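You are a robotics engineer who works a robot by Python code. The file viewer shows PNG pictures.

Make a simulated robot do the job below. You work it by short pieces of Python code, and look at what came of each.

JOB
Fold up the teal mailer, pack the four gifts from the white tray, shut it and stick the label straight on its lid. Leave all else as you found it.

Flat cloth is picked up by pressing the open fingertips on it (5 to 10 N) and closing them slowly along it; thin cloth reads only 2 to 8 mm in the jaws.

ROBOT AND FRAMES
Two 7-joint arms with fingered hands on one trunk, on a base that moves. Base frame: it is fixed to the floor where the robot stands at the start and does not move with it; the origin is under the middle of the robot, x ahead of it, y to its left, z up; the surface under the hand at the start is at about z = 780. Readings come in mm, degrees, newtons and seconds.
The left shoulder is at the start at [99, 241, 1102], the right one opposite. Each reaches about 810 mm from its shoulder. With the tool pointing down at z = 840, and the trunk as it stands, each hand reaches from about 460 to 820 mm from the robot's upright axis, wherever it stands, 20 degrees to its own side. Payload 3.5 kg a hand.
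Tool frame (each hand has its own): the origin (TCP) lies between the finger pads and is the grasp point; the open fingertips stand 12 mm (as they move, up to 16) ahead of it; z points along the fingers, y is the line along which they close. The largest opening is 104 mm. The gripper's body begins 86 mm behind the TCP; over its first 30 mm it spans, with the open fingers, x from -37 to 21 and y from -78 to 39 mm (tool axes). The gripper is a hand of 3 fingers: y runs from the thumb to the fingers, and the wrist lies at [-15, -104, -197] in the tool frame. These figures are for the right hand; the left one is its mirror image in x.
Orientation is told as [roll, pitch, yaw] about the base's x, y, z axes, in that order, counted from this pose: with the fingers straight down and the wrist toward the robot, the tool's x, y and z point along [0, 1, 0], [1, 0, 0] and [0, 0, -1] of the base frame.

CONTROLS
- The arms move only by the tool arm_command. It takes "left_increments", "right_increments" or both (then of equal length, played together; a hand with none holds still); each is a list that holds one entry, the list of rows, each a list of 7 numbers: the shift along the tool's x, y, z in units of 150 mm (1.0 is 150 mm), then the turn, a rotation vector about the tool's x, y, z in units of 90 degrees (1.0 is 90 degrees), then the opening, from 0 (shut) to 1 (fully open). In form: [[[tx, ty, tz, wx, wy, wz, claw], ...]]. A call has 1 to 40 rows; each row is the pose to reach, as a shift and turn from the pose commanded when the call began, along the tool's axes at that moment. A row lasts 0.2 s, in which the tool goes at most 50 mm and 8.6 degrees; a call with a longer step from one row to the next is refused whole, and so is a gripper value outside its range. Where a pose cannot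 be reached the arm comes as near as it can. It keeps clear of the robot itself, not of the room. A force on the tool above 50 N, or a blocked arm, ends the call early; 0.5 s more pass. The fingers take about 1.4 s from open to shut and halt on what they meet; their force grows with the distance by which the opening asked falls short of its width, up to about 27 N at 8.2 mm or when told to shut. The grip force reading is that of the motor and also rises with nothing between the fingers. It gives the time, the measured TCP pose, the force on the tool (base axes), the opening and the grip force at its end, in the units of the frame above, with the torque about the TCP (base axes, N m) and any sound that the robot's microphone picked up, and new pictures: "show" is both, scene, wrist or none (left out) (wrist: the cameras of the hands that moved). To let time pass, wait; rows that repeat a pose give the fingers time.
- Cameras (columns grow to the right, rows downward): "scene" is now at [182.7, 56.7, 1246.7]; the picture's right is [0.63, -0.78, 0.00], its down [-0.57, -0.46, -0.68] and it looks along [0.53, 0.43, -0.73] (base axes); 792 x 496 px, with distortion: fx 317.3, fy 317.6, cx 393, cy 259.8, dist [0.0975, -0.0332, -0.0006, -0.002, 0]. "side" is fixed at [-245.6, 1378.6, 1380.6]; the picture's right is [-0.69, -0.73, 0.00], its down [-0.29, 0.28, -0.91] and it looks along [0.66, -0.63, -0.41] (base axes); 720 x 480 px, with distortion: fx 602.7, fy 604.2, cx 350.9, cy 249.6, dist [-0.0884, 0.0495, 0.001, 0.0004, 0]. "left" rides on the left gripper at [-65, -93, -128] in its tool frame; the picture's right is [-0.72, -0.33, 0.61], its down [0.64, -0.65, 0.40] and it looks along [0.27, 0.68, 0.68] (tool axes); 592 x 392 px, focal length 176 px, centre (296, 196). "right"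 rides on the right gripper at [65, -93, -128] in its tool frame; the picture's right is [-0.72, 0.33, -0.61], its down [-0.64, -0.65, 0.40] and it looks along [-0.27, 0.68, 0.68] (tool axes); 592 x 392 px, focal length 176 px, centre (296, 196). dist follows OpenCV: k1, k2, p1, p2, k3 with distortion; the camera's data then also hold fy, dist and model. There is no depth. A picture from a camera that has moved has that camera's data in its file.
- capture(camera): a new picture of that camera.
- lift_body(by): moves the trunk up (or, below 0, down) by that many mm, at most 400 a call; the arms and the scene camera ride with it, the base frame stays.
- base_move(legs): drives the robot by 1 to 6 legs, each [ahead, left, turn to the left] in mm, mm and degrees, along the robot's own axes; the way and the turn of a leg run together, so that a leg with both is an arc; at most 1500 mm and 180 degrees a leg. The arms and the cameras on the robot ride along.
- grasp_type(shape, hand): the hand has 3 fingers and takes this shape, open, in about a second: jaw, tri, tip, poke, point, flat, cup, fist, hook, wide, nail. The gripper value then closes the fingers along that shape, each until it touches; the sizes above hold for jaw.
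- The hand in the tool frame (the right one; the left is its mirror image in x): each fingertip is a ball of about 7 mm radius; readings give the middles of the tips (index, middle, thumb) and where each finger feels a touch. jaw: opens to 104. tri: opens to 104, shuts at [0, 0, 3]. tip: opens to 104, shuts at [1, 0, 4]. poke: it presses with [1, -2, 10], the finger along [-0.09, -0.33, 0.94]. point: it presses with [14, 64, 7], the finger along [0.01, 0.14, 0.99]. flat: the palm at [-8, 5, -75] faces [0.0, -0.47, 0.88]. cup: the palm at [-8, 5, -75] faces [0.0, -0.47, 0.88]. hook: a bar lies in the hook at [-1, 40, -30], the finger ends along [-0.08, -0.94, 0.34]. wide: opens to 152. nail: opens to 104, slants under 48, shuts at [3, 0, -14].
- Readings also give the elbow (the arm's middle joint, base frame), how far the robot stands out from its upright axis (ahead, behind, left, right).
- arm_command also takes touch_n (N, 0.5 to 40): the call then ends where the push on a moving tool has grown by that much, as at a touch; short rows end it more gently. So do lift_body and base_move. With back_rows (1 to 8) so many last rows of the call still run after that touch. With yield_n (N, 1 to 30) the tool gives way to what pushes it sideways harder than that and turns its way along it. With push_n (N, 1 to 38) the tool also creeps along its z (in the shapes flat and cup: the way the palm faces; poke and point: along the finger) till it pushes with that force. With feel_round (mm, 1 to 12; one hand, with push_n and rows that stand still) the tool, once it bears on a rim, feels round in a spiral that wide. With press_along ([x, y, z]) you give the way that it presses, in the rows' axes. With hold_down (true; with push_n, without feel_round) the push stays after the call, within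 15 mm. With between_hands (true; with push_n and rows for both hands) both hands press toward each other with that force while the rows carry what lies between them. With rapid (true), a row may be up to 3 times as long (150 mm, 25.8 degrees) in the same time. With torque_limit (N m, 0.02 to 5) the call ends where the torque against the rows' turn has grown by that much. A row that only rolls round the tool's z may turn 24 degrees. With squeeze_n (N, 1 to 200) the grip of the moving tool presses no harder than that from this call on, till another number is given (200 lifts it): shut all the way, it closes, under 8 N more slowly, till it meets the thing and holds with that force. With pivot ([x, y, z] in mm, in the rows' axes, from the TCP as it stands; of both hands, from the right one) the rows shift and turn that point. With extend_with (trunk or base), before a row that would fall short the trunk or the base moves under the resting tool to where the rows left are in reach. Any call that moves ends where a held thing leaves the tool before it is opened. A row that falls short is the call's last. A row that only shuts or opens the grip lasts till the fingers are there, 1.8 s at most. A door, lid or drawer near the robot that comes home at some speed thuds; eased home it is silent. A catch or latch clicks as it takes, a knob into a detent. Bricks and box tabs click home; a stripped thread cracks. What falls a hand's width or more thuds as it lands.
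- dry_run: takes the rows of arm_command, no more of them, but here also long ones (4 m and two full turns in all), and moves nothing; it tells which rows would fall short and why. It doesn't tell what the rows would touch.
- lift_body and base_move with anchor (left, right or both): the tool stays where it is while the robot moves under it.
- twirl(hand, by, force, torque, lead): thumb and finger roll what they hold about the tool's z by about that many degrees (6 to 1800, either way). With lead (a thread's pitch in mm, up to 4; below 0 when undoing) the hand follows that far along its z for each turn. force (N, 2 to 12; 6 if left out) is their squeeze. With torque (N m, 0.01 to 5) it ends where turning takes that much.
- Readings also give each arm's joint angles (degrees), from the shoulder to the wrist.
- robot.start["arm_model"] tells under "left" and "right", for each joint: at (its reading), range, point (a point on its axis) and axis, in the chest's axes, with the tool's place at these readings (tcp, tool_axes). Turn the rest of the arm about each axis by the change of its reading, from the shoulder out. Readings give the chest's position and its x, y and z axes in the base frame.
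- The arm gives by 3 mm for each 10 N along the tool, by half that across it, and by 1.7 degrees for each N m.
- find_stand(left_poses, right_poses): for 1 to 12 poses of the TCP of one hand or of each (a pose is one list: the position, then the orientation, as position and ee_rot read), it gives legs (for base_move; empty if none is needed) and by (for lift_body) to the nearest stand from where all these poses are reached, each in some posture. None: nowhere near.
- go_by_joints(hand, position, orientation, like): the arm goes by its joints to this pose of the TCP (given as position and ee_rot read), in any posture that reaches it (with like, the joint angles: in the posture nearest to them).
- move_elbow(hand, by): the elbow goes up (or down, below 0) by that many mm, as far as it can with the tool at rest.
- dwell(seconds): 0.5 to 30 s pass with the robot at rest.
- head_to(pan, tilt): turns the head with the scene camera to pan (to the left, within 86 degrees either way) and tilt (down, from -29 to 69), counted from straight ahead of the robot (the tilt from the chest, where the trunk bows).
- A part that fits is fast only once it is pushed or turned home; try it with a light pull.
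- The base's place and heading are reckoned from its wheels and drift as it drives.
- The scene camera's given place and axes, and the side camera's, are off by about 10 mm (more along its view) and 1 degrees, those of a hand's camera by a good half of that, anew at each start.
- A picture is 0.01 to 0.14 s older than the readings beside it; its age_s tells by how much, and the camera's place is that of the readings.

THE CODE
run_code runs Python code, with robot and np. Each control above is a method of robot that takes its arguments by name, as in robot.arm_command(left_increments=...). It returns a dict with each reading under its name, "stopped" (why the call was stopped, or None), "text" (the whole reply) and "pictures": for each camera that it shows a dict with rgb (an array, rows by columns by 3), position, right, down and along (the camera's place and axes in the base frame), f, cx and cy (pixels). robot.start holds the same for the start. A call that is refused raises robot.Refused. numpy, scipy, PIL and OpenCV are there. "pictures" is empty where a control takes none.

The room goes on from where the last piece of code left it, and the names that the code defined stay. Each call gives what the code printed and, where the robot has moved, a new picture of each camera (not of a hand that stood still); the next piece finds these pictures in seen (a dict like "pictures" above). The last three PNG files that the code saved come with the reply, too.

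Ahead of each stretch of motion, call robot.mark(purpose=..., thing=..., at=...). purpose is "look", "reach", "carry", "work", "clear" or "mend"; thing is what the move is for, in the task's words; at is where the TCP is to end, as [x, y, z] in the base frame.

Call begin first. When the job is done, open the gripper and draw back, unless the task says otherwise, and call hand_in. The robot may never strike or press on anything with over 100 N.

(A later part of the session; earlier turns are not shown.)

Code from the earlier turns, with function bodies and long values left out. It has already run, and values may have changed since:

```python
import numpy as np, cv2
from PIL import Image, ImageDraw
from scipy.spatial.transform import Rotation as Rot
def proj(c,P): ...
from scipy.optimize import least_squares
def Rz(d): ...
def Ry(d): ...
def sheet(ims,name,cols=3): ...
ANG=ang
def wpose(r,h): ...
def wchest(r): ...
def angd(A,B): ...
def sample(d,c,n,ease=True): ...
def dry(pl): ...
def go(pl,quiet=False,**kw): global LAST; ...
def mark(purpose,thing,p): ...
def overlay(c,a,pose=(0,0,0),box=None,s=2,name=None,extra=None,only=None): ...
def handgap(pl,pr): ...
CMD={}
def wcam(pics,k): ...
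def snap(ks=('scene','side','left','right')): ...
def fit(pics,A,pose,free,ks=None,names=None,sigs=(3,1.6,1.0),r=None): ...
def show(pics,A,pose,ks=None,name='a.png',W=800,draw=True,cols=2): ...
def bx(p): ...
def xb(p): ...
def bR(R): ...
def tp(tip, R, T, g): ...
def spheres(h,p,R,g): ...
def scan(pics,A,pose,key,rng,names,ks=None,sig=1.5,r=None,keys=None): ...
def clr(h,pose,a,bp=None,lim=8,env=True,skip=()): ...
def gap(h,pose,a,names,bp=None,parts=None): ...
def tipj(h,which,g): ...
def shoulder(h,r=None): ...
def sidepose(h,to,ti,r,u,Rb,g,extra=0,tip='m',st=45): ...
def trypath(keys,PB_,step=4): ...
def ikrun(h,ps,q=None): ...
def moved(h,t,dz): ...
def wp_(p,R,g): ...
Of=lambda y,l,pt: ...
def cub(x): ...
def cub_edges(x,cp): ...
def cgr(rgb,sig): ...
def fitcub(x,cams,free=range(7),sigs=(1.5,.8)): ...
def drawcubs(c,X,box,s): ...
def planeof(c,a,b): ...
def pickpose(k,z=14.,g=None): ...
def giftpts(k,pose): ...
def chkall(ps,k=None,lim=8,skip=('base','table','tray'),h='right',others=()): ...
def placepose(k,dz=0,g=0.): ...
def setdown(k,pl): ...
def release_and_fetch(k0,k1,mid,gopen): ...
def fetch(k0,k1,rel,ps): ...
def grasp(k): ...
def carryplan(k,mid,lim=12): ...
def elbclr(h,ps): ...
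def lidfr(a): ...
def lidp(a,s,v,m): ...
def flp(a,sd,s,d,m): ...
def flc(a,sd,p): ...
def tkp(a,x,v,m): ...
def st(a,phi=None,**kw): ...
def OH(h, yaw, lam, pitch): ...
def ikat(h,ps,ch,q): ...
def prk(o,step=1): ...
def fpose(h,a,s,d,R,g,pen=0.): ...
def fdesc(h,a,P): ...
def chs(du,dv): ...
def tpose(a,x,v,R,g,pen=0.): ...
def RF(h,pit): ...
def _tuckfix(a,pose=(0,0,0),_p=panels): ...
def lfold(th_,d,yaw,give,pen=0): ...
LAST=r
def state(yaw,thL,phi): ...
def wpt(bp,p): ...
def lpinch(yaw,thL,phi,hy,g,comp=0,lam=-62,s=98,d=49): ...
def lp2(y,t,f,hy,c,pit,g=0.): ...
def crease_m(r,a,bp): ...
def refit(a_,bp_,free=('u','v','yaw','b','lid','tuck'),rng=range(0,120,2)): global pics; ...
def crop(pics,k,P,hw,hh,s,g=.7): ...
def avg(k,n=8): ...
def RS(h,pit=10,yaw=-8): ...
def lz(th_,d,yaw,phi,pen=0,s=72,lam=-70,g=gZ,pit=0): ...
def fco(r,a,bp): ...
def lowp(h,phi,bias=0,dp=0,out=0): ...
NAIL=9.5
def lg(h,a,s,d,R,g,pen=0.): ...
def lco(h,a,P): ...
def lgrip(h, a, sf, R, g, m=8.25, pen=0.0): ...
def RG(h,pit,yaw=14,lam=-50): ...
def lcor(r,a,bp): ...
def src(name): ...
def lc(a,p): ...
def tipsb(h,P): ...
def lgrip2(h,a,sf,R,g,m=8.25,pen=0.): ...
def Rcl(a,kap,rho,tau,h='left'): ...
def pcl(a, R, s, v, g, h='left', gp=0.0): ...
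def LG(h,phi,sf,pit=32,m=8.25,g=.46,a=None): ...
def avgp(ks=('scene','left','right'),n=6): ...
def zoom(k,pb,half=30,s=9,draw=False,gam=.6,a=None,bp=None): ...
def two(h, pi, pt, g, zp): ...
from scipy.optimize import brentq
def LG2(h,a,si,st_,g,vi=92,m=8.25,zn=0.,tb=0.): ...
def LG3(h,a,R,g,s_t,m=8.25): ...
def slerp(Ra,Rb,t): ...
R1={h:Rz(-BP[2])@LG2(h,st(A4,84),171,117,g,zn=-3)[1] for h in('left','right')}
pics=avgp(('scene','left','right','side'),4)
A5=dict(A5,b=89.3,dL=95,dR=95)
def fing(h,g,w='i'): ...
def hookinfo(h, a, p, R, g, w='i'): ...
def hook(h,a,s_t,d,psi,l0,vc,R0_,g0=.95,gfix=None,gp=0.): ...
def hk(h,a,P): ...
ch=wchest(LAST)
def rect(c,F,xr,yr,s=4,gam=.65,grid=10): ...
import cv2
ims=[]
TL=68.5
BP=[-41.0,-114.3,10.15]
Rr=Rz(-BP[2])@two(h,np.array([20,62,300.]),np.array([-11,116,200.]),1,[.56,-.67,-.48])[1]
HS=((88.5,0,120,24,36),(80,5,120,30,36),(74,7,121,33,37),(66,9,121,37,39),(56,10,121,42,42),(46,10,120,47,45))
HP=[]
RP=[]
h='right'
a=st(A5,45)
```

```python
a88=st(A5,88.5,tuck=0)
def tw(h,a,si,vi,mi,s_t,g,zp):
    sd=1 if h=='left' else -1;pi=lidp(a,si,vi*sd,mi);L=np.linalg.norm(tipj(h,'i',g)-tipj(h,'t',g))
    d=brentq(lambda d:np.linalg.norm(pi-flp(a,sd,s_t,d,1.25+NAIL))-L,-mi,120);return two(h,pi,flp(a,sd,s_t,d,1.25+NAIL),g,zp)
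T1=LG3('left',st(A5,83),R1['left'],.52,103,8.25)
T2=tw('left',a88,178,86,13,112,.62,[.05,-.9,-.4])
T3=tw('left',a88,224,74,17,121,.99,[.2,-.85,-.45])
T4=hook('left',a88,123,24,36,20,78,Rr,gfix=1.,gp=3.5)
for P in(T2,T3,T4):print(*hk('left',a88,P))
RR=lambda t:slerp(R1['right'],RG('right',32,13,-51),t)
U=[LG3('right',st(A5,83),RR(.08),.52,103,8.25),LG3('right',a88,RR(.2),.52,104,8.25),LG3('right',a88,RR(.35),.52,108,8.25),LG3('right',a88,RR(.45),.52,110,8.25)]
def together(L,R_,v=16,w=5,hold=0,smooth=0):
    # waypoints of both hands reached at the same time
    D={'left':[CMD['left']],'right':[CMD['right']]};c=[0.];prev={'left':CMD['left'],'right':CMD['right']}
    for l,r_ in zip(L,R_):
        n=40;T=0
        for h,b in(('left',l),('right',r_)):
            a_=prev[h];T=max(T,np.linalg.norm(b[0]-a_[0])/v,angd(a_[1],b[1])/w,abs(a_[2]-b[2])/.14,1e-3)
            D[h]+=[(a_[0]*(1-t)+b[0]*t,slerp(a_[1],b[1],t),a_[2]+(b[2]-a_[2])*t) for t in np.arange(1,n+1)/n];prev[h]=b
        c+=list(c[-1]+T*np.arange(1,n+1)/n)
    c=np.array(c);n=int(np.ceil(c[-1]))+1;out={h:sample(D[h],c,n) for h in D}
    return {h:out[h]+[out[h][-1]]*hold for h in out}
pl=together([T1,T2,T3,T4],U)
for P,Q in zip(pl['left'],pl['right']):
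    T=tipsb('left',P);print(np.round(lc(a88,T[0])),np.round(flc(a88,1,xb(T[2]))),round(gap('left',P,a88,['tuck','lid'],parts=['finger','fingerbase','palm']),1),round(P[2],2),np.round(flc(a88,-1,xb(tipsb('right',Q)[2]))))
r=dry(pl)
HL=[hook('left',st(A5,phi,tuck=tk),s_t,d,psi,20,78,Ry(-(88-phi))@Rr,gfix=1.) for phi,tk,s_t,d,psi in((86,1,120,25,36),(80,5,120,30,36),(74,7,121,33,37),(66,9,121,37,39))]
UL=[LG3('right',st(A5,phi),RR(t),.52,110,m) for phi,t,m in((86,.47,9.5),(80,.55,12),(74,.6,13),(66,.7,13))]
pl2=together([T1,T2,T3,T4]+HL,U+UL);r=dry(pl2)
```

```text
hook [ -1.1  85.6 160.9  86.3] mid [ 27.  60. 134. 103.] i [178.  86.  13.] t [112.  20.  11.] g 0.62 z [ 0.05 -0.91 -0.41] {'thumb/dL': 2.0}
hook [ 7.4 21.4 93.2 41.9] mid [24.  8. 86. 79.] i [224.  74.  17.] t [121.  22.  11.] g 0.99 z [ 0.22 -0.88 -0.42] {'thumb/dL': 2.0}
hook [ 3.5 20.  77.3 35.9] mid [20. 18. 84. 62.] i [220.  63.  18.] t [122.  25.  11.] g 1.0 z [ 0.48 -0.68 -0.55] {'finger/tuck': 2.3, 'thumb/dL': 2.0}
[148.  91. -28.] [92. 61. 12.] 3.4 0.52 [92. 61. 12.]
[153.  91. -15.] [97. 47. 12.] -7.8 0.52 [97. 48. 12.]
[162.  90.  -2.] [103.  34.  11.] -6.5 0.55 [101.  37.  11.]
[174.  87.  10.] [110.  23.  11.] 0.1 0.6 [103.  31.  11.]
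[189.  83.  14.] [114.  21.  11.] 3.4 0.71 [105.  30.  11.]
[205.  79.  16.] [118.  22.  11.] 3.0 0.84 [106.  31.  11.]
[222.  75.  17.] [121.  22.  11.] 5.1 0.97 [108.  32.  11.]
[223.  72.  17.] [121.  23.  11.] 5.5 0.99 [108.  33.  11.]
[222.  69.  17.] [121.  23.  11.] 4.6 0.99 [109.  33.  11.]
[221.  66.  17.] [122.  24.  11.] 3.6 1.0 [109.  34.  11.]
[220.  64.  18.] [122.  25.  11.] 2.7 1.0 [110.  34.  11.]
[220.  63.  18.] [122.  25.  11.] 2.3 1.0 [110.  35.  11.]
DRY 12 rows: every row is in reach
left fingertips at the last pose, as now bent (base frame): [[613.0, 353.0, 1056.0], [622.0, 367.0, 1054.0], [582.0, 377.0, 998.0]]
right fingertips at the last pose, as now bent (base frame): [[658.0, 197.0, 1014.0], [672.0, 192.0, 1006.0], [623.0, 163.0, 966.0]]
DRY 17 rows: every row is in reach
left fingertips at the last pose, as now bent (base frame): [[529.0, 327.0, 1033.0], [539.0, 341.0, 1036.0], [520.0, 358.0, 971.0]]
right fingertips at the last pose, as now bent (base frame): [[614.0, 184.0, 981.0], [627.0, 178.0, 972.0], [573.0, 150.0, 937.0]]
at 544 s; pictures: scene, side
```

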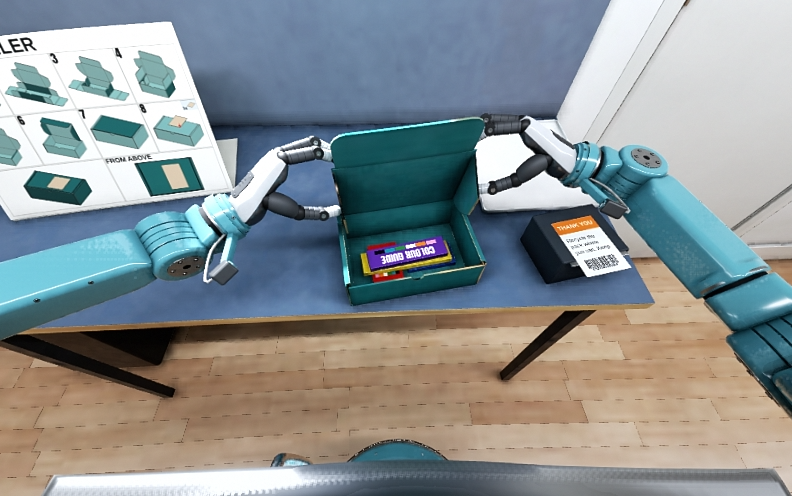

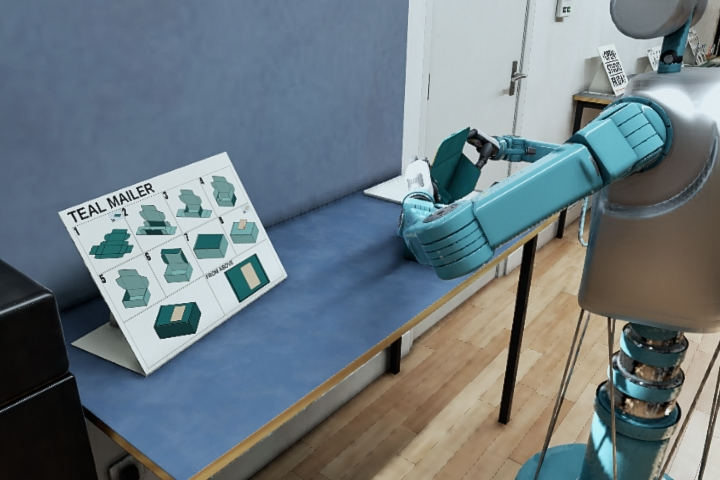

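```python
U=[LG3('right',st(A5,83),RR(.04),.52,103,8.25),LG3('right',a88,RR(.08),.52,105,8.25),LG3('right',a88,RR(.14),.52,108,8.25),LG3('right',a88,RR(.2),.52,110,8.25)]
pl=together([T1,T2,T3,T4],U,hold=1)
mark('mend','mailer lid',T4[0]);r=go(pl)
pics=snap();A6=st(A5,88.5,tuck=0)
A6,BP2=fit(pics,A6,BP,['u','v','yaw','b','lid','tuck'],ks=['scene','left','right'],names=['front','back','lid','tuck','oL','oR','dL','dR'],sigs=(4,2.5,1.6,1.))
print('phi',180-A6['b']-A6['lid']);lcor(LAST,A6,BP2);fco(LAST,A6,BP2);show(pics,A6,BP2)
```

```text
t 547.3 stopped: None | left joints allow a turn about the tool's z of: [20.0, -60.0] / right joints allow a turn about the tool's z of: [50.0, -40.0]
  left p [ 13.   -8.4 247.9] err [ 1.9  2.1 -0.9] 0.4 F [-0.8  3.4 -0.2] M [ 0.15  0.01 -0.06] w 93.8 0.0 {'left_touch': [None, None, [-5.1, -56.2, 3.2]]}
     tips [[36.8, -34.2, 295.0], [48.7, -21.7, 293.5], [-12.0, 10.0, 199.6]] q [34, 42, -33, 120, 38, -19, 17] elb [-340.  333.  185.]
  right p [  42.8 -208.1  212.9] err [ 1.   0.2 -0. ] 0.5 F [ 0.4 -0.9  0. ] M [-0.08 -0.04  0.05] w 53.3 0.0 {'right_touch': [None, None, [4.2, -38.6, 12.3]]}
     tips [[56.2, -189.3, 239.4], [70.3, -193.6, 231.0], [24.8, -219.5, 186.6]] q [52, 33, -36, 69, 139, -57, -58] elb [-268. -485.  214.]
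fit {'f': 87.0, 'efL': 90.0, 'dR': 95.0, 'b': 88.5, 'lid': 5.3, 'efR': 91.0, 'ebR': 91.0, 'ebL': 90.0, 'dL': 95.0, 'oR': 90.0, 'iR': 180.0, 'oL': 90.0, 'iL': 180.0, 'tuck': -0.1} [-42.57, -114.69, 10.56] 671
phi 86.2
left on lid [[217.1, 64.6, 29.3], [214.6, 74.7, 43.1], [124.5, 117.0, -16.8]]
right on lid [[162.2, -91.4, 16.2], [153.0, -98.2, 28.8], [111.9, -115.4, -23.6]]
left [[217.1, -25.5, -44.8], [214.6, -40.1, -35.9], [124.5, 15.9, 11.4]]
right [[162.2, -14.8, -16.9], [153.0, -27.9, -11.3], [111.9, 22.8, 10.4]]
index to index [  9.4 156.   55.6]
at 549 s; pictures: scene, right, left, side, a.png
```

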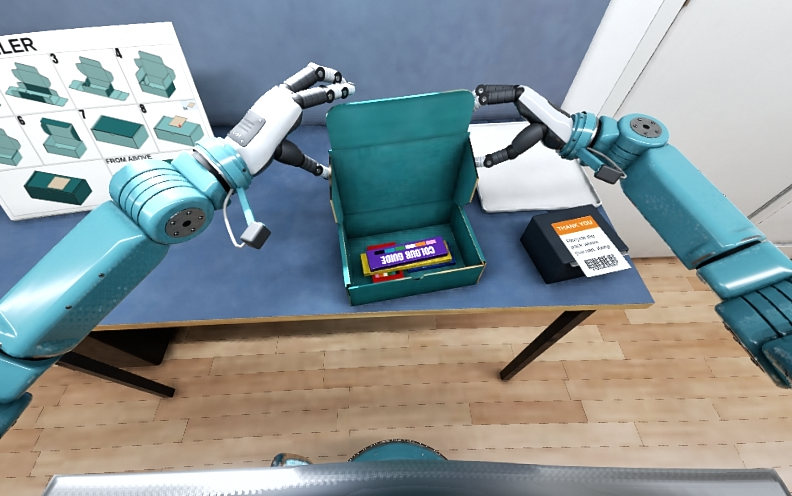

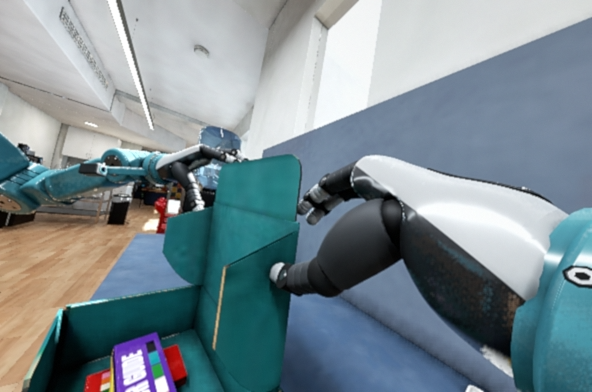

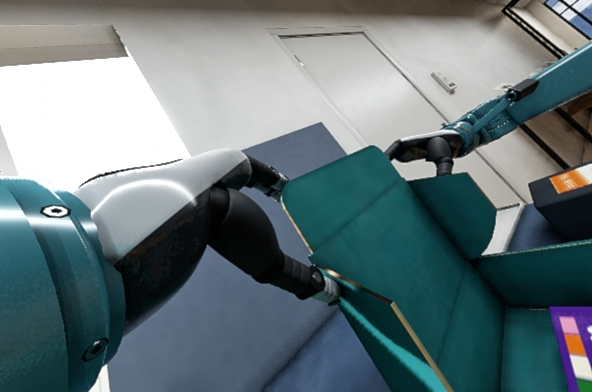

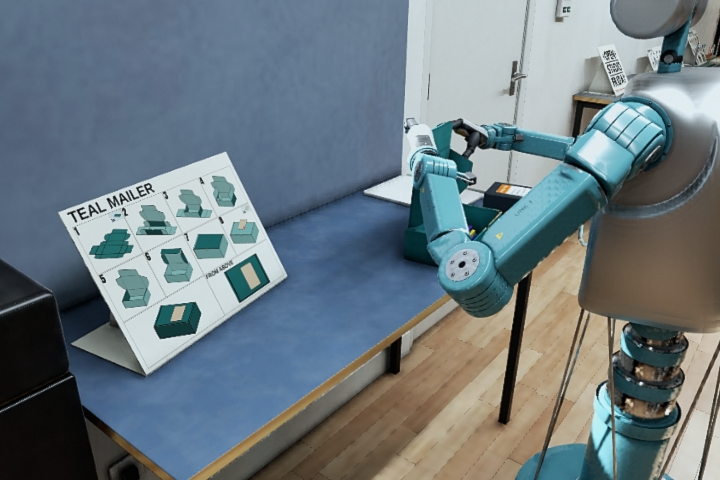

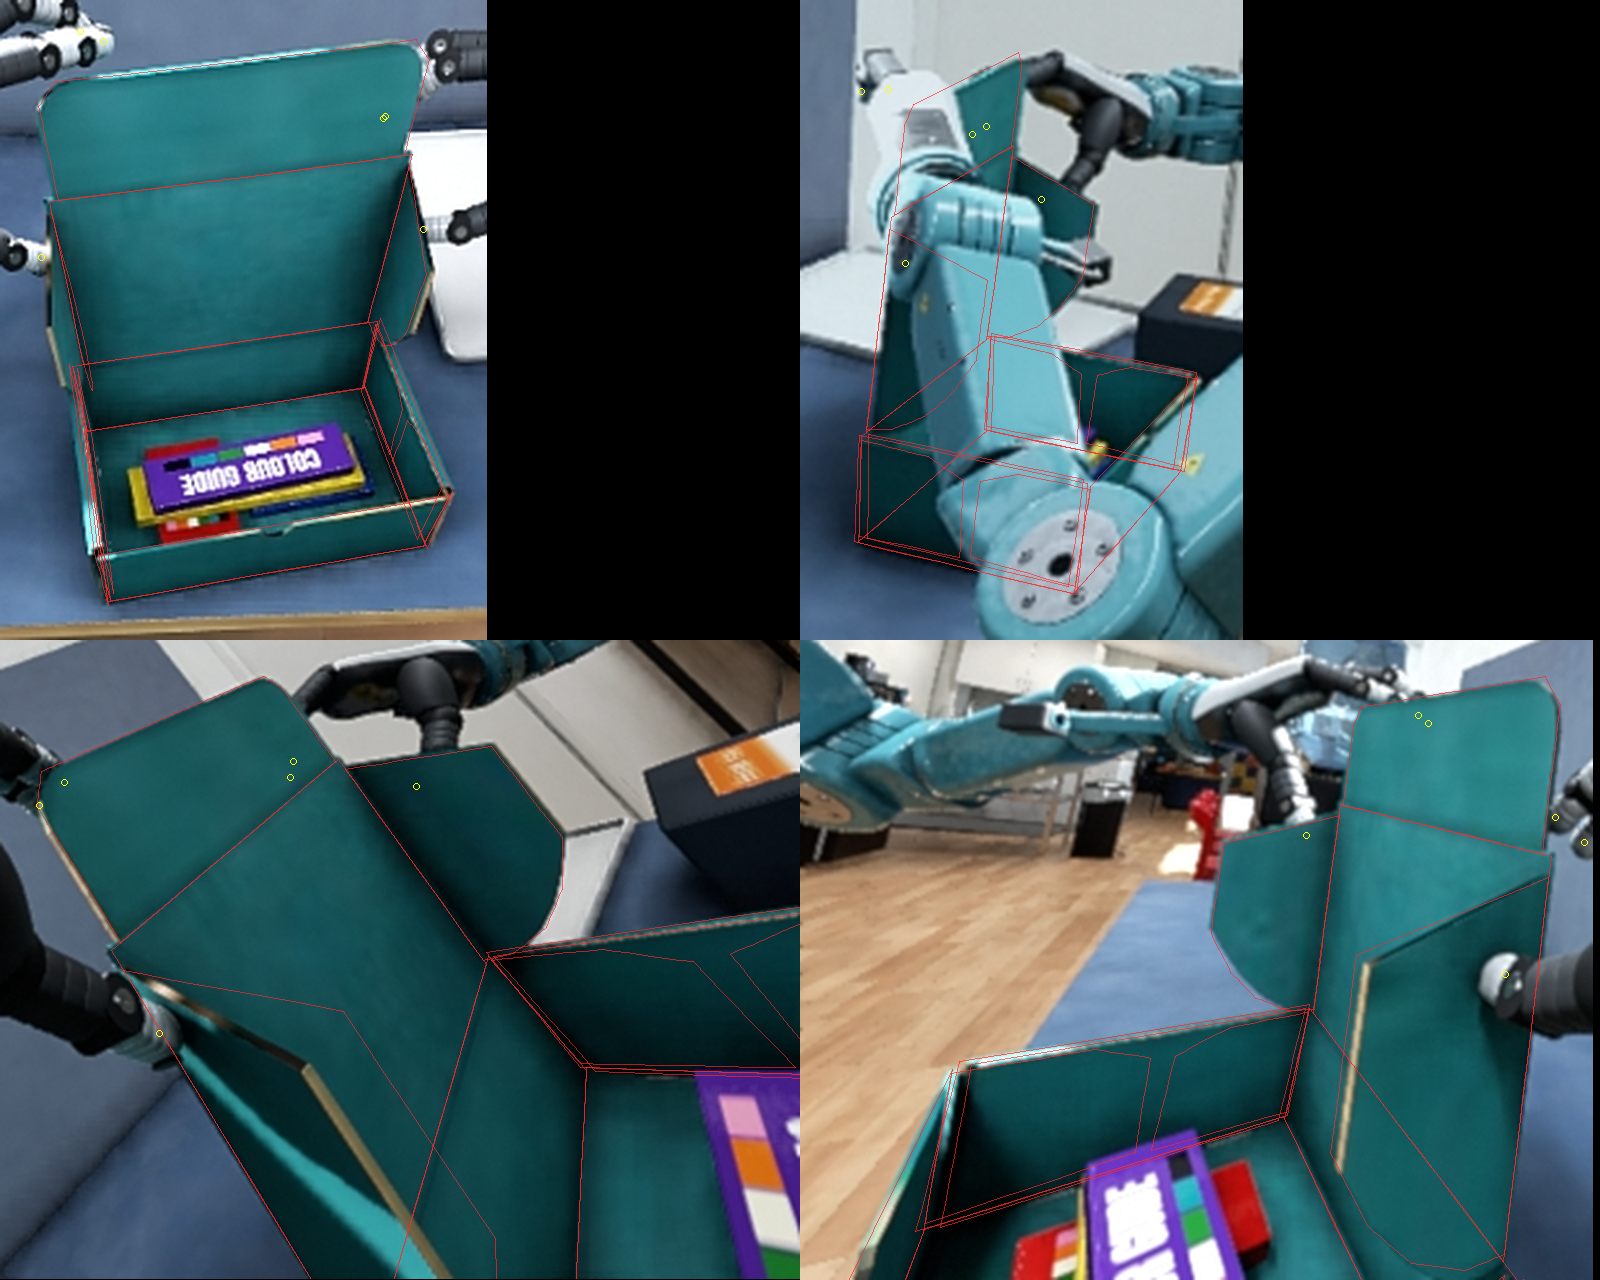

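```python
BP=list(BP2);pics=avgp(('scene','left','right'),3)
for k in(['scene'],['left'],['right']):
    scan(pics,A6,BP,'dL',range(60,110),['dL'],ks=k);scan(pics,A6,BP,'dR',range(60,110),['dR'],ks=k)
A6,_=fit(pics,dict(A6,dL=80),BP,['dL','dR'],names=['dL','dR'],sigs=(2,1.2))
print(LAST['left_fingertips'],LAST['left_touch'],LAST.get('left_mean force'),LAST['right_fingertips'],LAST['right_touch'])
fco(LAST,A6,BP)
for h,sd in(('left',1),('right',-1)):
    p,R=wpose(LAST,h);t=p+R@np.array(LAST[h+'_touch'][2]);print(h,'touch on flap',np.round(flc(A6,sd,xb(t)),1))
p,R=wpose(LAST,'left');print(hk('left',A6,(p,R,1.)))
c=wcam(pics,'right');c=dict(c,rgb=(255*(c['rgb']/255.)**.65).astype(np.uint8))
S_=spheres('left',p,R,1.);ex=np.array([s[0] for s in S_ if s[2] in('finger','thumb')])
ims=[overlay(c,None,BP,(160,125,260,225),6,extra=ex)]
c=wcam(pics,'left');c=dict(c,rgb=(255*(c['rgb']/255.)**.65).astype(np.uint8));ims.append(overlay(c,None,BP,(220,130,400,330),3.3,extra=ex))
sheet(ims,'a.png',2)
```

```text
scan dL [(79.0, 30), (85.0, 28), (90.0, 28), (97.0, 17)]
scan dR [(92.0, 23), (62.0, 8)]
scan dL [(80.0, 17), (85.0, 16), (61.0, 13), (69.0, 12)]
scan dR [(91.0, 31)]
scan dL [(79.0, 24), (76.0, 24)]
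scan dR [(92.0, 21), (86.0, 17), (60.0, 12), (105.0, 12)]
fit {'f': 87.0, 'efL': 90.0, 'dR': 92.0, 'b': 88.5, 'lid': 5.3, 'efR': 91.0, 'ebR': 91.0, 'ebL': 90.0, 'dL': 80.1, 'oR': 90.0, 'iR': 180.0, 'oL': 90.0, 'iL': 180.0, 'tuck': -0.1} [-42.57, -114.69, 10.56] 189
[[-6.0, 58.4, 2.9], [11.3, 58.2, 3.3], [-0.2, -57.4, 1.4]] [None, None, [-5.1, -56.2, 3.2]] None [[5.7, 34.4, 4.2], [-11.3, 34.0, 3.6], [-0.1, -33.8, 2.4]] [None, None, [4.2, -38.6, 12.3]]
left [[217.1, -36.2, -36.8], [214.6, -48.0, -24.4], [124.5, 18.3, 6.9]]
right [[162.2, -15.6, -16.1], [153.0, -28.4, -9.8], [111.9, 23.3, 9.2]]
index to index [  9.4 156.   55.6]
left touch on flap [125.   20.1   1.9]
right touch on flap [106.4  29.1   0.6]
('hook', array([ 9.3, 34.9, 89.2, 38.9]), 'mid', array([30., 26., 90., 65.]), 'i', array([217.,  64.,  30.]), 't', array([122.,  19.,   7.]), 'g', 1.0, 'z', array([ 0.47, -0.69, -0.56]), {'thumb/dL': -1.5})
at 553 s; pictures: a.png
```

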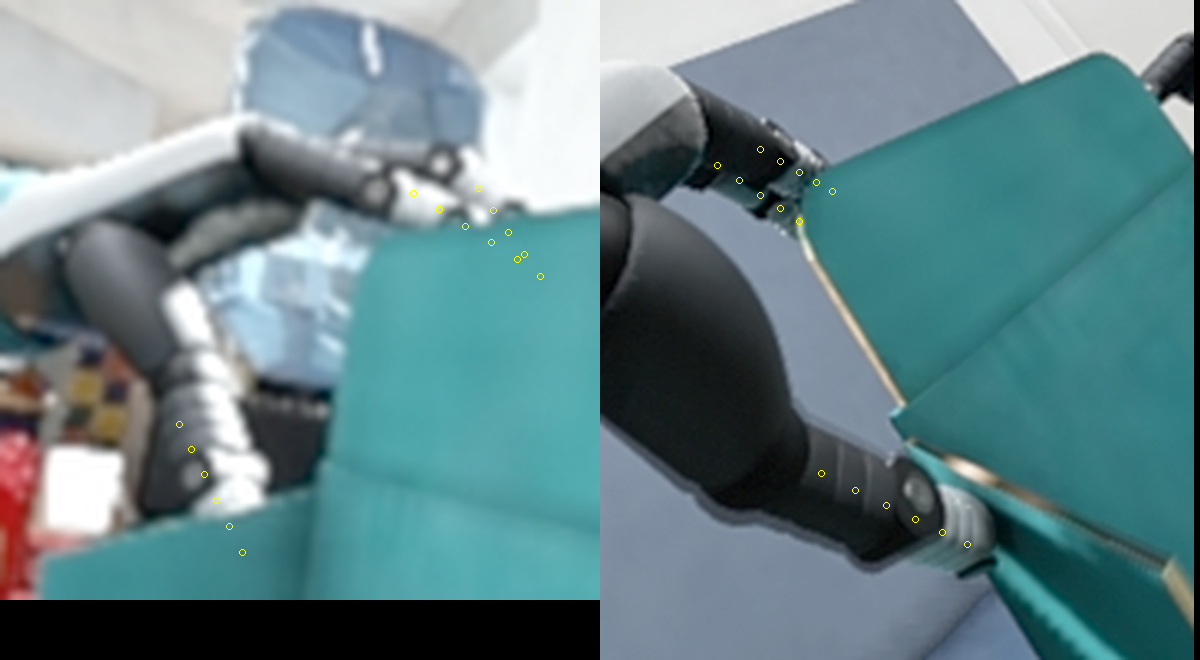

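```python
def hook(h,a,s_t,d,psi,l0,vc,R0_,gp=0.,reach=5.8):
    sd=1;Tt=np.array([-.2,-57.6,1.5])
    def mk(x):
        R=R0_@Rot.from_rotvec(x[:3]).as_matrix();return flp(a,sd,x[3],x[4],1.25+reach)-R@Tt,R,1.
    def f(x):
        p,R,g=mk(x);ga,l,v,ps=hookinfo(h,a,p,R,g)
        return [10*(ga-gp),l-l0,(v*sd-vc)*.3,(ps-psi)*.4,(x[3]-s_t)*2,(x[4]-d)*2]
    s=least_squares(f,np.r_[0,0,0,s_t,d]);p,R,g=mk(s.x);return (bx(p),bR(R),g)
A6=dict(A6,b=89.2,dL=96,dR=95);EL=np.array([1.9,2.1,-.6]);ER=np.array([.8,0,0])
sub=lambda P,e:(P[0]-e,P[1],P[2])
def HK(phi,tk,s_t=122,d=21,psi=36,l0=20,dL=96,gp=0.,vc=78): return hook('left',st(A6,phi,tuck=tk,dL=dL),s_t,d,psi,l0,vc,Ry(-(88-phi))@Rr,gp)
Rrt=Rz(-BP[2])@CMD['right'][1]
def TH(phi,s_t,d,R,g=.52,dR=95,reach=8.2): a=st(A6,phi,dR=dR);return tp(flp(a,-1,s_t,d,1.25+reach),R,tipj('right','t',g),g)
Ls=[HK(85.5,0,123,20,dL=92,gp=2),HK(84,1.5,122,21),HK(79,4.5,122,21.5)]
Rs=[TH(85.5,111.5,23,Rrt,dR=94),TH(84,111,23.5,Rrt),TH(79,110,24,Rrt)]
for (phi,tk),P,Q in zip(((85.5,0),(84,1.5),(79,4.5)),Ls,Rs):
    a=st(A6,phi,tuck=tk);print(phi,*hk('left',a,P),'turn',round(angd(P[1],CMD['left'][1])),'| right i',np.round(lc(a,tipsb('right',Q)[0])),np.round(Q[0]-CMD['right'][0],1))
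pl=together([sub(P,EL) for P in Ls],[sub(P,ER) for P in Rs],v=8,w=3,hold=4)
mark('work','mailer lid',pl['left'][-1][0]);r=go(pl)
def look(A,free=('u','v','yaw','lid','tuck'),draw=True,flaps=True):
    global pics
    pics=snap(('scene','left','right'))
    a,bp=fit(pics,A,BP,list(free),names=['front','back','lid','tuck','oL','oR'],sigs=(4,2.5,1.6,1.))
    if flaps:
        a['dL']=scan(pics,a,bp,'dL',range(60,115),['dL']);a['dR']=scan(pics,a,bp,'dR',range(60,115),['dR'])
    print('phi',round(180-a['b']-a['lid'],1));lcor(LAST,a,bp)
    if flaps:fco(LAST,a,bp)
    for h in('left','right'):
        if h+'_mean force' in LAST:print(h,'mean F box',np.round(np.array(LAST[h+'_mean force'])@Rz(ANG+bp[2]),2))
    show(pics,a,bp,W=560,cols=3);return a,bp
A7,BP2=look(st(A6,79,tuck=4))
```

```text
85.5 hook [ 2.  20.1 72.2 35.4] mid [19. 19. 79. 61.] i [219.  58.  17.] t [120.  20.   9.] g 1.0 z [ 0.51 -0.68 -0.52] {'finger/tuck': 0.8, 'thumb/dL': 0.1} turn 6 | right i [163. -92.  17.] [-0.8  0.5  0.1]
84 hook [ 0.  20.2 68.6 35.3] mid [17. 20. 76. 60.] i [217.  54.  14.] t [119.  21.   8.] g 1.0 z [ 0.54 -0.67 -0.51] {'finger/tuck': -1.1, 'thumb/dL': -1.2} turn 9 | right i [161. -91.  18.] [-4.2  0.3 -1.3]
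79 hook [ 0.  20.2 66.7 35.1] mid [17. 19. 73. 60.] i [217.  52.  11.] t [119.  22.   8.] g 1.0 z [ 0.59 -0.67 -0.46] {'finger/tuck': -1.1, 'thumb/dL': -1.2} turn 15 | right i [156. -91.  21.] [-13.6  -1.4  -5.9]
t 556.0 stopped: None | left joints allow a turn about the tool's z of: [270.0, -40.0] / right joints allow a turn about the tool's z of: [50.0, -50.0]
  left p [-20.8 -24.3 246.4] err [0.1 0.7 3.5] 0.4 F [0.1 4.  3.3] M [0.16 0.07 0.01] w 98.9 0.1 {'left_mean force': [-0.68, 3.85, 2.46], 'left_touch': [[-9.1, 45.9, -15.2], None, [-2.5, -54.4, 5.3]]}
     tips [[-9.6, -56.5, 295.0], [3.0, -43.4, 297.3], [-33.5, 1.3, 196.0]] q [27, 40, -33, 125, 27, -13, 9] elb [-368.  329.  167.]
  right p [  27.4 -211.3  206.7] err [ 0.  -1.6 -0.3] 0.5 F [-1.  -2.2 -0.6] M [-0.08 -0.02  0.06] w 53.7 0.1 {'right_mean force': [0.13, -2.32, -0.35], 'right_touch': [None, None, [2.3, -38.9, 10.9]]}
     tips [[40.7, -192.5, 233.2], [54.9, -196.8, 224.8], [8.4, -222.6, 179.4]] q [49, 34, -35, 74, 139, -56, -58] elb [-280. -491.  206.]
fit {'f': 87.0, 'efL': 90.0, 'dR': 95.0, 'b': 89.2, 'lid': 13.5, 'efR': 91.0, 'ebR': 91.0, 'ebL': 90.0, 'dL': 96.0, 'oR': 90.0, 'iR': 180.0, 'oL': 90.0, 'iL': 180.0, 'tuck': -2.4} [-43.5, -114.13, 11.0] 531
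scan dL [(94.0, 65), (84.0, 51), (75.0, 42), (63.0, 38)]
scan dR [(94.0, 63), (77.0, 37), (60.0, 30), (63.0, 30)]
phi 77.3
left on lid [[220.4, 50.1, 16.1], [219.4, 60.5, 31.1], [126.5, 111.4, -17.8]]
right on lid [[154.9, -93.0, 25.4], [143.9, -99.9, 36.3], [110.7, -116.4, -23.0]]
left [[220.4, -12.1, -57.8], [219.4, -27.7, -48.5], [126.5, 17.5, 5.7]]
right [[154.9, -24.3, -15.7], [143.9, -35.7, -9.6], [110.7, 22.3, 11.0]]
index to index [-23.4 143.2  61.8]
left mean F box [0.47 3.88 2.46]
right mean F box [-0.55 -2.26 -0.35]
at 556 s; pictures: scene, right, left, side, a.png
```

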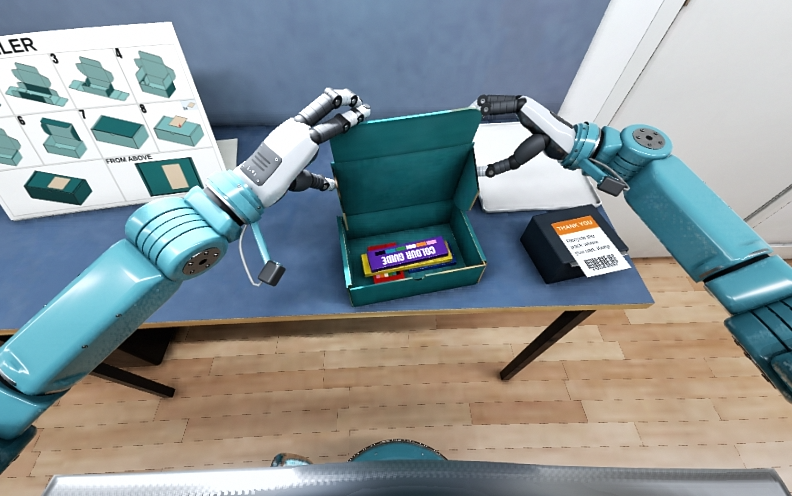

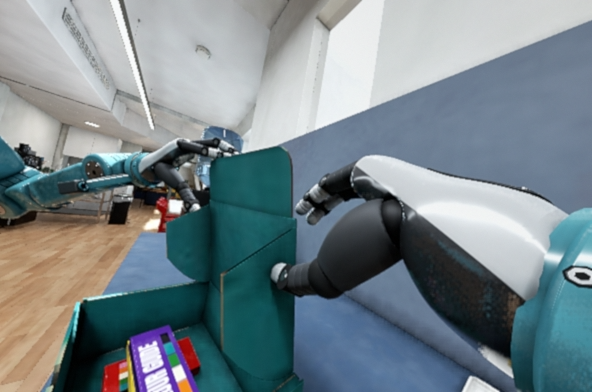

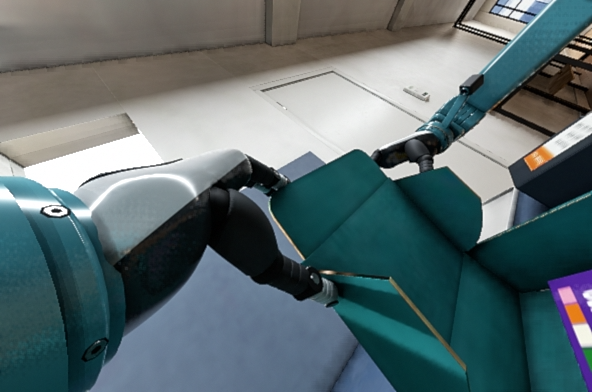

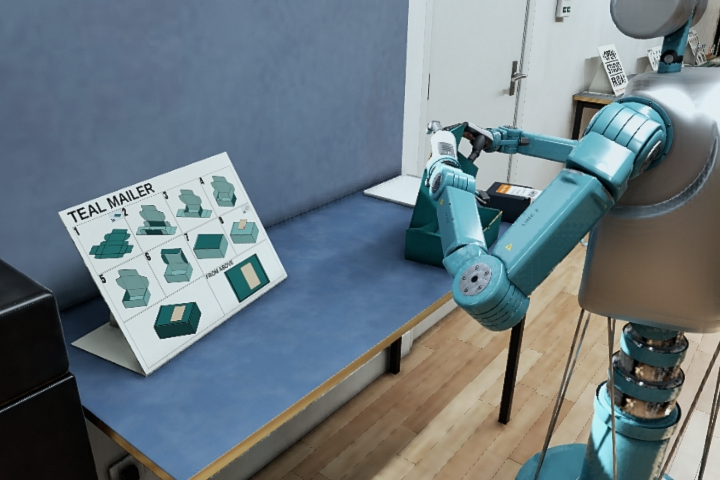

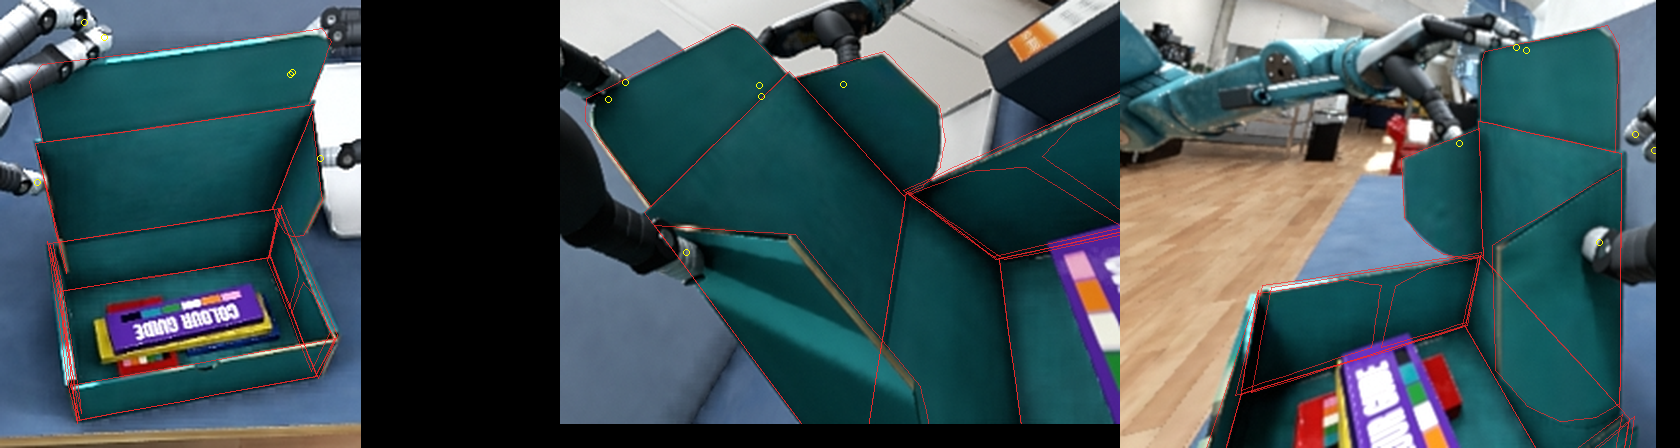

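```python
BP=list(BP2);A7=dict(A7,tuck=2,lid=12.5)
def about(P,dphi,a,rot=1.,pt=None):
    # swing a pose with the lid about its hinge; rot<1 turns the hand less, keeping tool point pt on its arc
    H=bx(lidfr(a)[0]);ax=Rz(BP[2])@np.array([0,-1.,0]);Q=Rot.from_rotvec(ax*np.radians(dphi)).as_matrix();Q2=Rot.from_rotvec(ax*np.radians(dphi*rot)).as_matrix()
    pt=np.zeros(3) if pt is None else np.asarray(pt);x=H+Q@(P[0]+P[1]@pt-H);R=Q2@P[1];return (x-R@pt,R,P[2])
PL0,PR0=CMD['left'],CMD['right']
Ls=[about(PL0,d,A7) for d in(4,8,12,16)];Rs=[about(PR0,d,A7,0,tipj('right','t',.52)) for d in(4,8,12,16)]
for d in(16,33):
    a=st(A7,78.3-d,tuck=5);P=about(PL0,d,A7);print(*hk('left',a,P));prk(ikat('left',[P],wchest(LAST),np.array(LAST['left_joint angles'])))
pl=together(Ls,Rs,v=12,w=4,hold=3);r=dry(pl)
if 'every row is in reach' in r['text']:
    mark('work','mailer lid',pl['left'][-1][0]);r=go(pl)
    A8,BP2=look(st(A7,63,tuck=5))
```

```text
hook [ 2.1 22.3 65.5 36. ] mid [20. 20. 71. 61.] i [217.  50.  12.] t [120.  21.   4.] g 1.0 z [ 0.69 -0.67 -0.28] {'finger/tuck': 1.3, 'thumb/dL': -4.7}
0 [15, 39, -32, 126, 16, 3, -3] 0.0 elb [-413, 321, 148] wr [-213, 131, 196] 155 table
hook [ 2.1 22.3 65.5 36. ] mid [20. 20. 71. 61.] i [217.  50.  12.] t [120.  21.   4.] g 1.0 z [ 0.74 -0.67 -0.07] {'finger/tuck': 1.3, 'thumb/dL': -4.7}
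0 [7, 37, -35, 120, 7, 23, -16] 0.0 elb [-446, 314, 139] wr [-238, 126, 133] 107 table
DRY 8 rows: every row is in reach
left fingertips at the last pose, as now bent (base frame): [[526.0, 305.0, 1055.0], [536.0, 318.0, 1061.0], [523.0, 367.0, 955.0]]
right fingertips at the last pose, as now bent (base frame): [[619.0, 185.0, 997.0], [633.0, 183.0, 989.0], [590.0, 152.0, 943.0]]
t 558.1 stopped: None | left joints allow a turn about the tool's z of: [110.0, -50.0] / right joints allow a turn about the tool's z of: [40.0, -70.0]
  left p [-63.7 -32.6 228.5] err [0.8 0.9 2.5] 0.2 F [-1.5  4.7  2.4] M [0.16 0.07 0.01] w 97.1 0.2 {'left_mean force': [-2.06, 3.61, 3.43], 'left_touch': [[-9.1, 45.5, -16.2], None, [-1.9, -54.8, 5.2]]}
     tips [[-66.0, -65.4, 276.2], [-54.9, -54.4, 283.0], [-61.9, -4.0, 177.9]] q [15, 39, -32, 126, 15, 3, -2] elb [-411.  324.  146.]
  right p [   1.  -215.   191.5] err [-0.2 -0.2  1.2] 0.4 F [ 2.1 -1.2 -0.3] M [-0.07 -0.03  0.08] w 53.7 0.2 {'right_mean force': [1.26, -2.02, -0.36], 'right_touch': [None, None, [4.5, -38.7, 10.9]]}
     tips [[14.3, -196.2, 218.0], [28.5, -200.5, 209.7], [-18.0, -226.2, 164.2]] q [43, 37, -33, 80, 140, -54, -59] elb [-307. -501.  199.]
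fit {'f': 87.0, 'efL': 90.0, 'dR': 94.0, 'b': 89.2, 'lid': 29.0, 'efR': 91.0, 'ebR': 91.0, 'ebL': 90.0, 'dL': 94.0, 'oR': 90.0, 'iR': 180.0, 'oL': 90.0, 'iL': 180.0, 'tuck': 1.5} [-43.13, -113.36, 11.95] 540
scan dL [(94.0, 62), (91.0, 58), (100.0, 56), (82.0, 52)]
scan dR [(93.0, 76), (66.0, 58), (109.0, 51)]
phi 61.8
left on lid [[218.3, 51.7, 15.5], [218.1, 60.1, 30.3], [123.7, 110.9, -16.2]]
right on lid [[142.7, -93.0, 33.4], [129.2, -100.1, 40.9], [113.1, -115.7, -25.4]]
left [[218.3, -11.6, -56.3], [218.1, -27.0, -48.9], [123.7, 15.9, 5.0]]
right [[142.7, -32.6, -15.8], [129.2, -40.5, -9.0], [113.1, 24.9, 10.0]]
index to index [-51.5 144.6  58.2]
left mean F box [-0.85  4.07  3.43]
right mean F box [ 0.58 -2.31 -0.36]
at 559 s; pictures: scene, right, left, side, a.png
```

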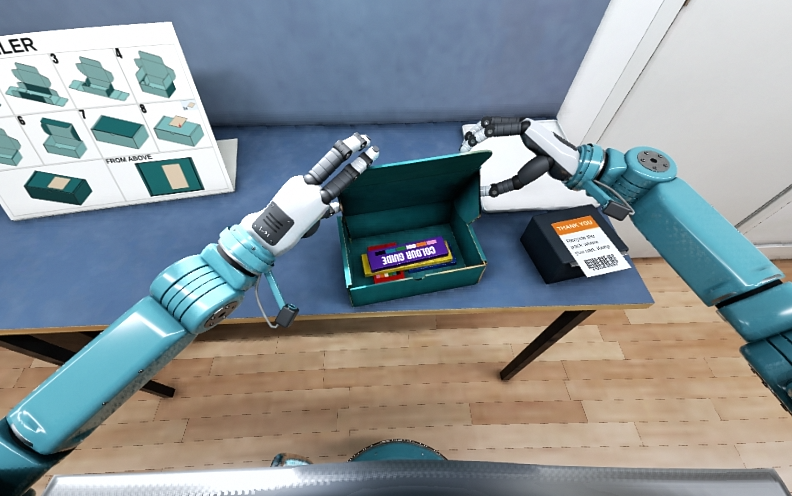

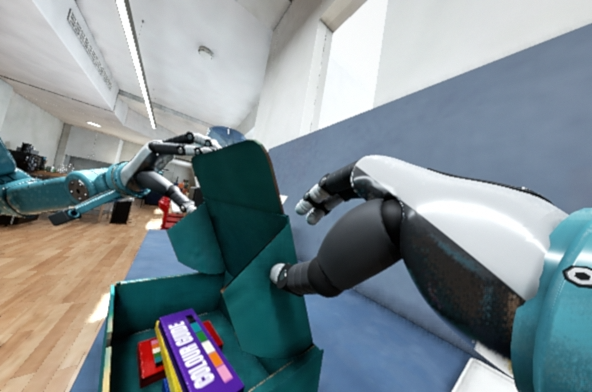

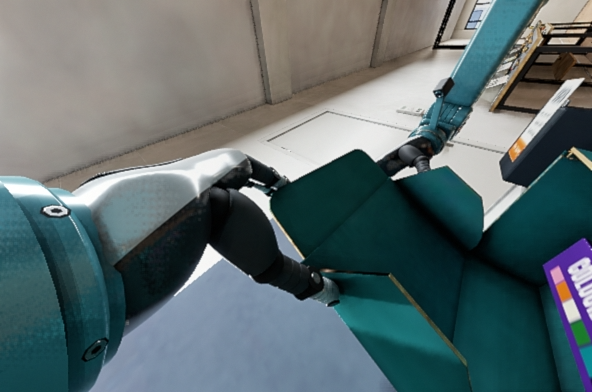

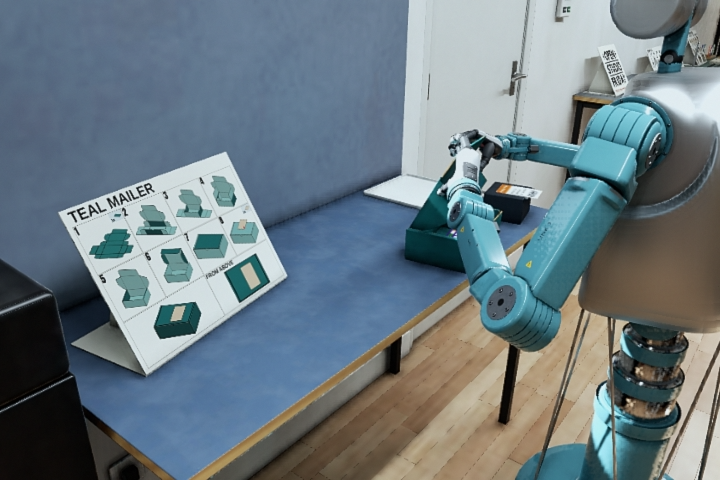

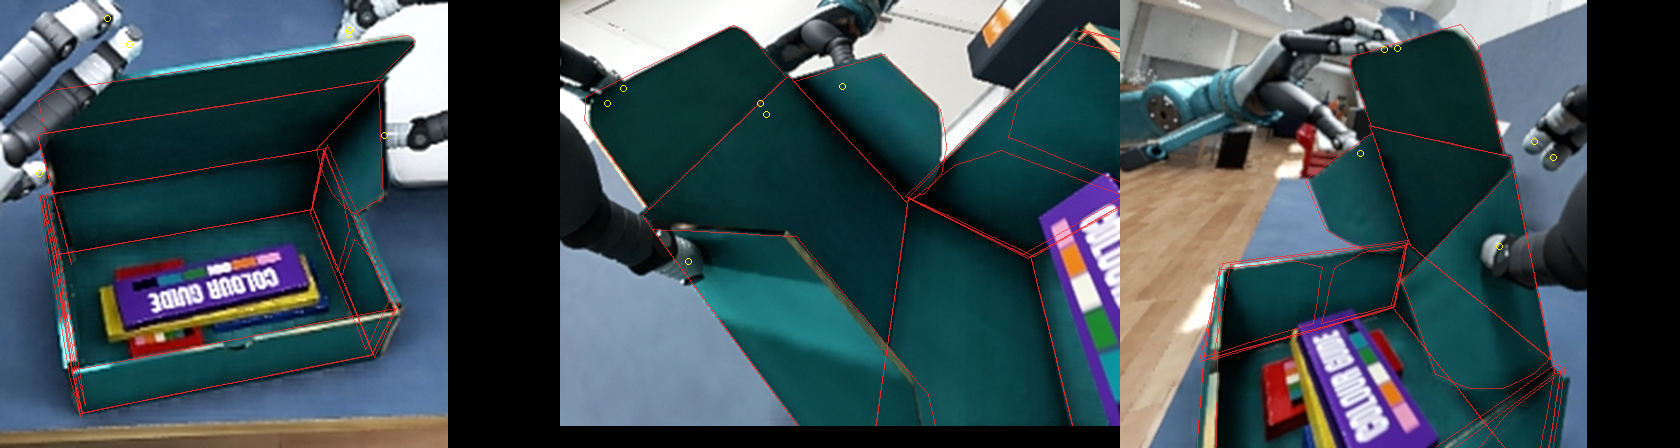

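```python
BP=[BP2[0],BP2[1]-.5,11.7];A8=dict(A8,dL=94,dR=94,tuck=3)
PL0,PR0=CMD['left'],CMD['right'];Rnow=Rz(-BP[2])@PR0[1]
a46=st(A8,46,dL=89,dR=89);RC=Rcl(a46,38,8,2,'right')
def shv(P,dv): return (P[0]+Rz(BP[2])@np.array([0,dv,0.]),P[1],P[2])
Ls=[about(PL0,4,A8),about(PL0,9,A8),shv(about(PL0,13,A8),1),shv(about(PL0,15.8,A8),2.5)]
def THs(phi,s_t,d,R,g,m): a=st(A8,phi,dR=93);return tp(flp(a,-1,s_t,d,m),R,tipj('right','t',g),g)
Rs=[THs(57.8,112,31,slerp(Rnow,RC,.2),.52,9.6),THs(52.8,110,42,slerp(Rnow,RC,.5),.56,9.6),THs(48.8,107,60,slerp(Rnow,RC,.8),.68,11.5),THs(46,104,80,RC,.78,16)]
Pin=pcl(a46,RC,104,-99,.78,'right',gp=5.5)
ch=wchest(LAST)
for phi,P,Q in zip((57.8,52.8,48.8,46,46),Ls+[Ls[-1]],Rs+[Pin]):
    a=st(A8,phi,dR=92);T=tipsb('right',Q);print(phi,[np.round(lc(a,t)).tolist() for t in T],clr('right',Q,a,lim=5),clr('left',P,a,lim=5),handgap(P,Q))
prk(ikat('right',Rs+[Pin],ch,np.array(LAST['right_joint angles'])))
pl=together(Ls,Rs,v=14,w=5,hold=2);r=dry(pl)
```

```text
57.8 [[135.0, -95.0, 31.0], [120.0, -102.0, 37.0], [112.0, -115.0, -31.0]] {'thumb/dR': 0.4} {'finger/tuck': 1.0, 'fingerbase/tuck': 4.8, 'thumb/dL': -5.0} (152.5, 'finger', 'finger')
52.8 [[122.0, -98.0, 28.0], [107.0, -106.0, 31.0], [110.0, -114.0, -42.0]] {'thumb/dR': 0.2} {'finger/tuck': 1.0, 'fingerbase/tuck': 4.8, 'thumb/dL': -5.0} (161.6, 'finger', 'finger')
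48.8 [[108.0, -103.0, 25.0], [93.0, -113.0, 25.0], [107.0, -115.0, -61.0]] {'thumb/dR': 1.8} {'finger/tuck': 1.0, 'fingerbase/tuck': 4.8, 'thumb/dL': -4.0} (174.5, 'finger', 'finger')
46 [[95.0, -111.0, 15.0], [81.0, -121.0, 13.0], [104.0, -119.0, -81.0]] {} {'finger/tuck': 1.0, 'fingerbase/tuck': 4.8, 'thumb/dL': -2.5} (189.3, 'finger', 'finger')
46 [[95.0, -91.0, 16.0], [81.0, -101.0, 14.0], [104.0, -99.0, -80.0]] {'thumb/dR': 1.5} {'finger/tuck': 1.0, 'fingerbase/tuck': 4.8, 'thumb/dL': -2.5} (173.9, 'finger', 'finger')
0 [38, 40, -33, 86, 139, -47, -57] 0.0 elb [-327, -518, 190] wr [-59, -436, 188] 64 disp
1 [32, 43, -33, 94, 138, -37, -54] 0.0 elb [-352, -533, 188] wr [-91, -432, 179] 55 disp
2 [28, 47, -34, 99, 137, -27, -51] 0.0 elb [-373, -545, 190] wr [-120, -428, 169] 47 label
3 [23, 48, -33, 102, 137, -22, -51] 0.0 elb [-390, -551, 189] wr [-140, -428, 155] 35 label
4 [25, 48, -37, 104, 135, -18, -50] 0.0 elb [-384, -548, 188] wr [-144, -408, 156] 36 label
DRY 9 rows: every row is in reach
left fingertips at the last pose, as now bent (base frame): [[477.0, 293.0, 1022.0], [485.0, 304.0, 1033.0], [499.0, 362.0, 932.0]]
right fingertips at the last pose, as now bent (base frame): [[597.0, 159.0, 927.0], [608.0, 151.0, 917.0], [548.0, 136.0, 884.0]]
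at 559 s; pictures: scene, side
```

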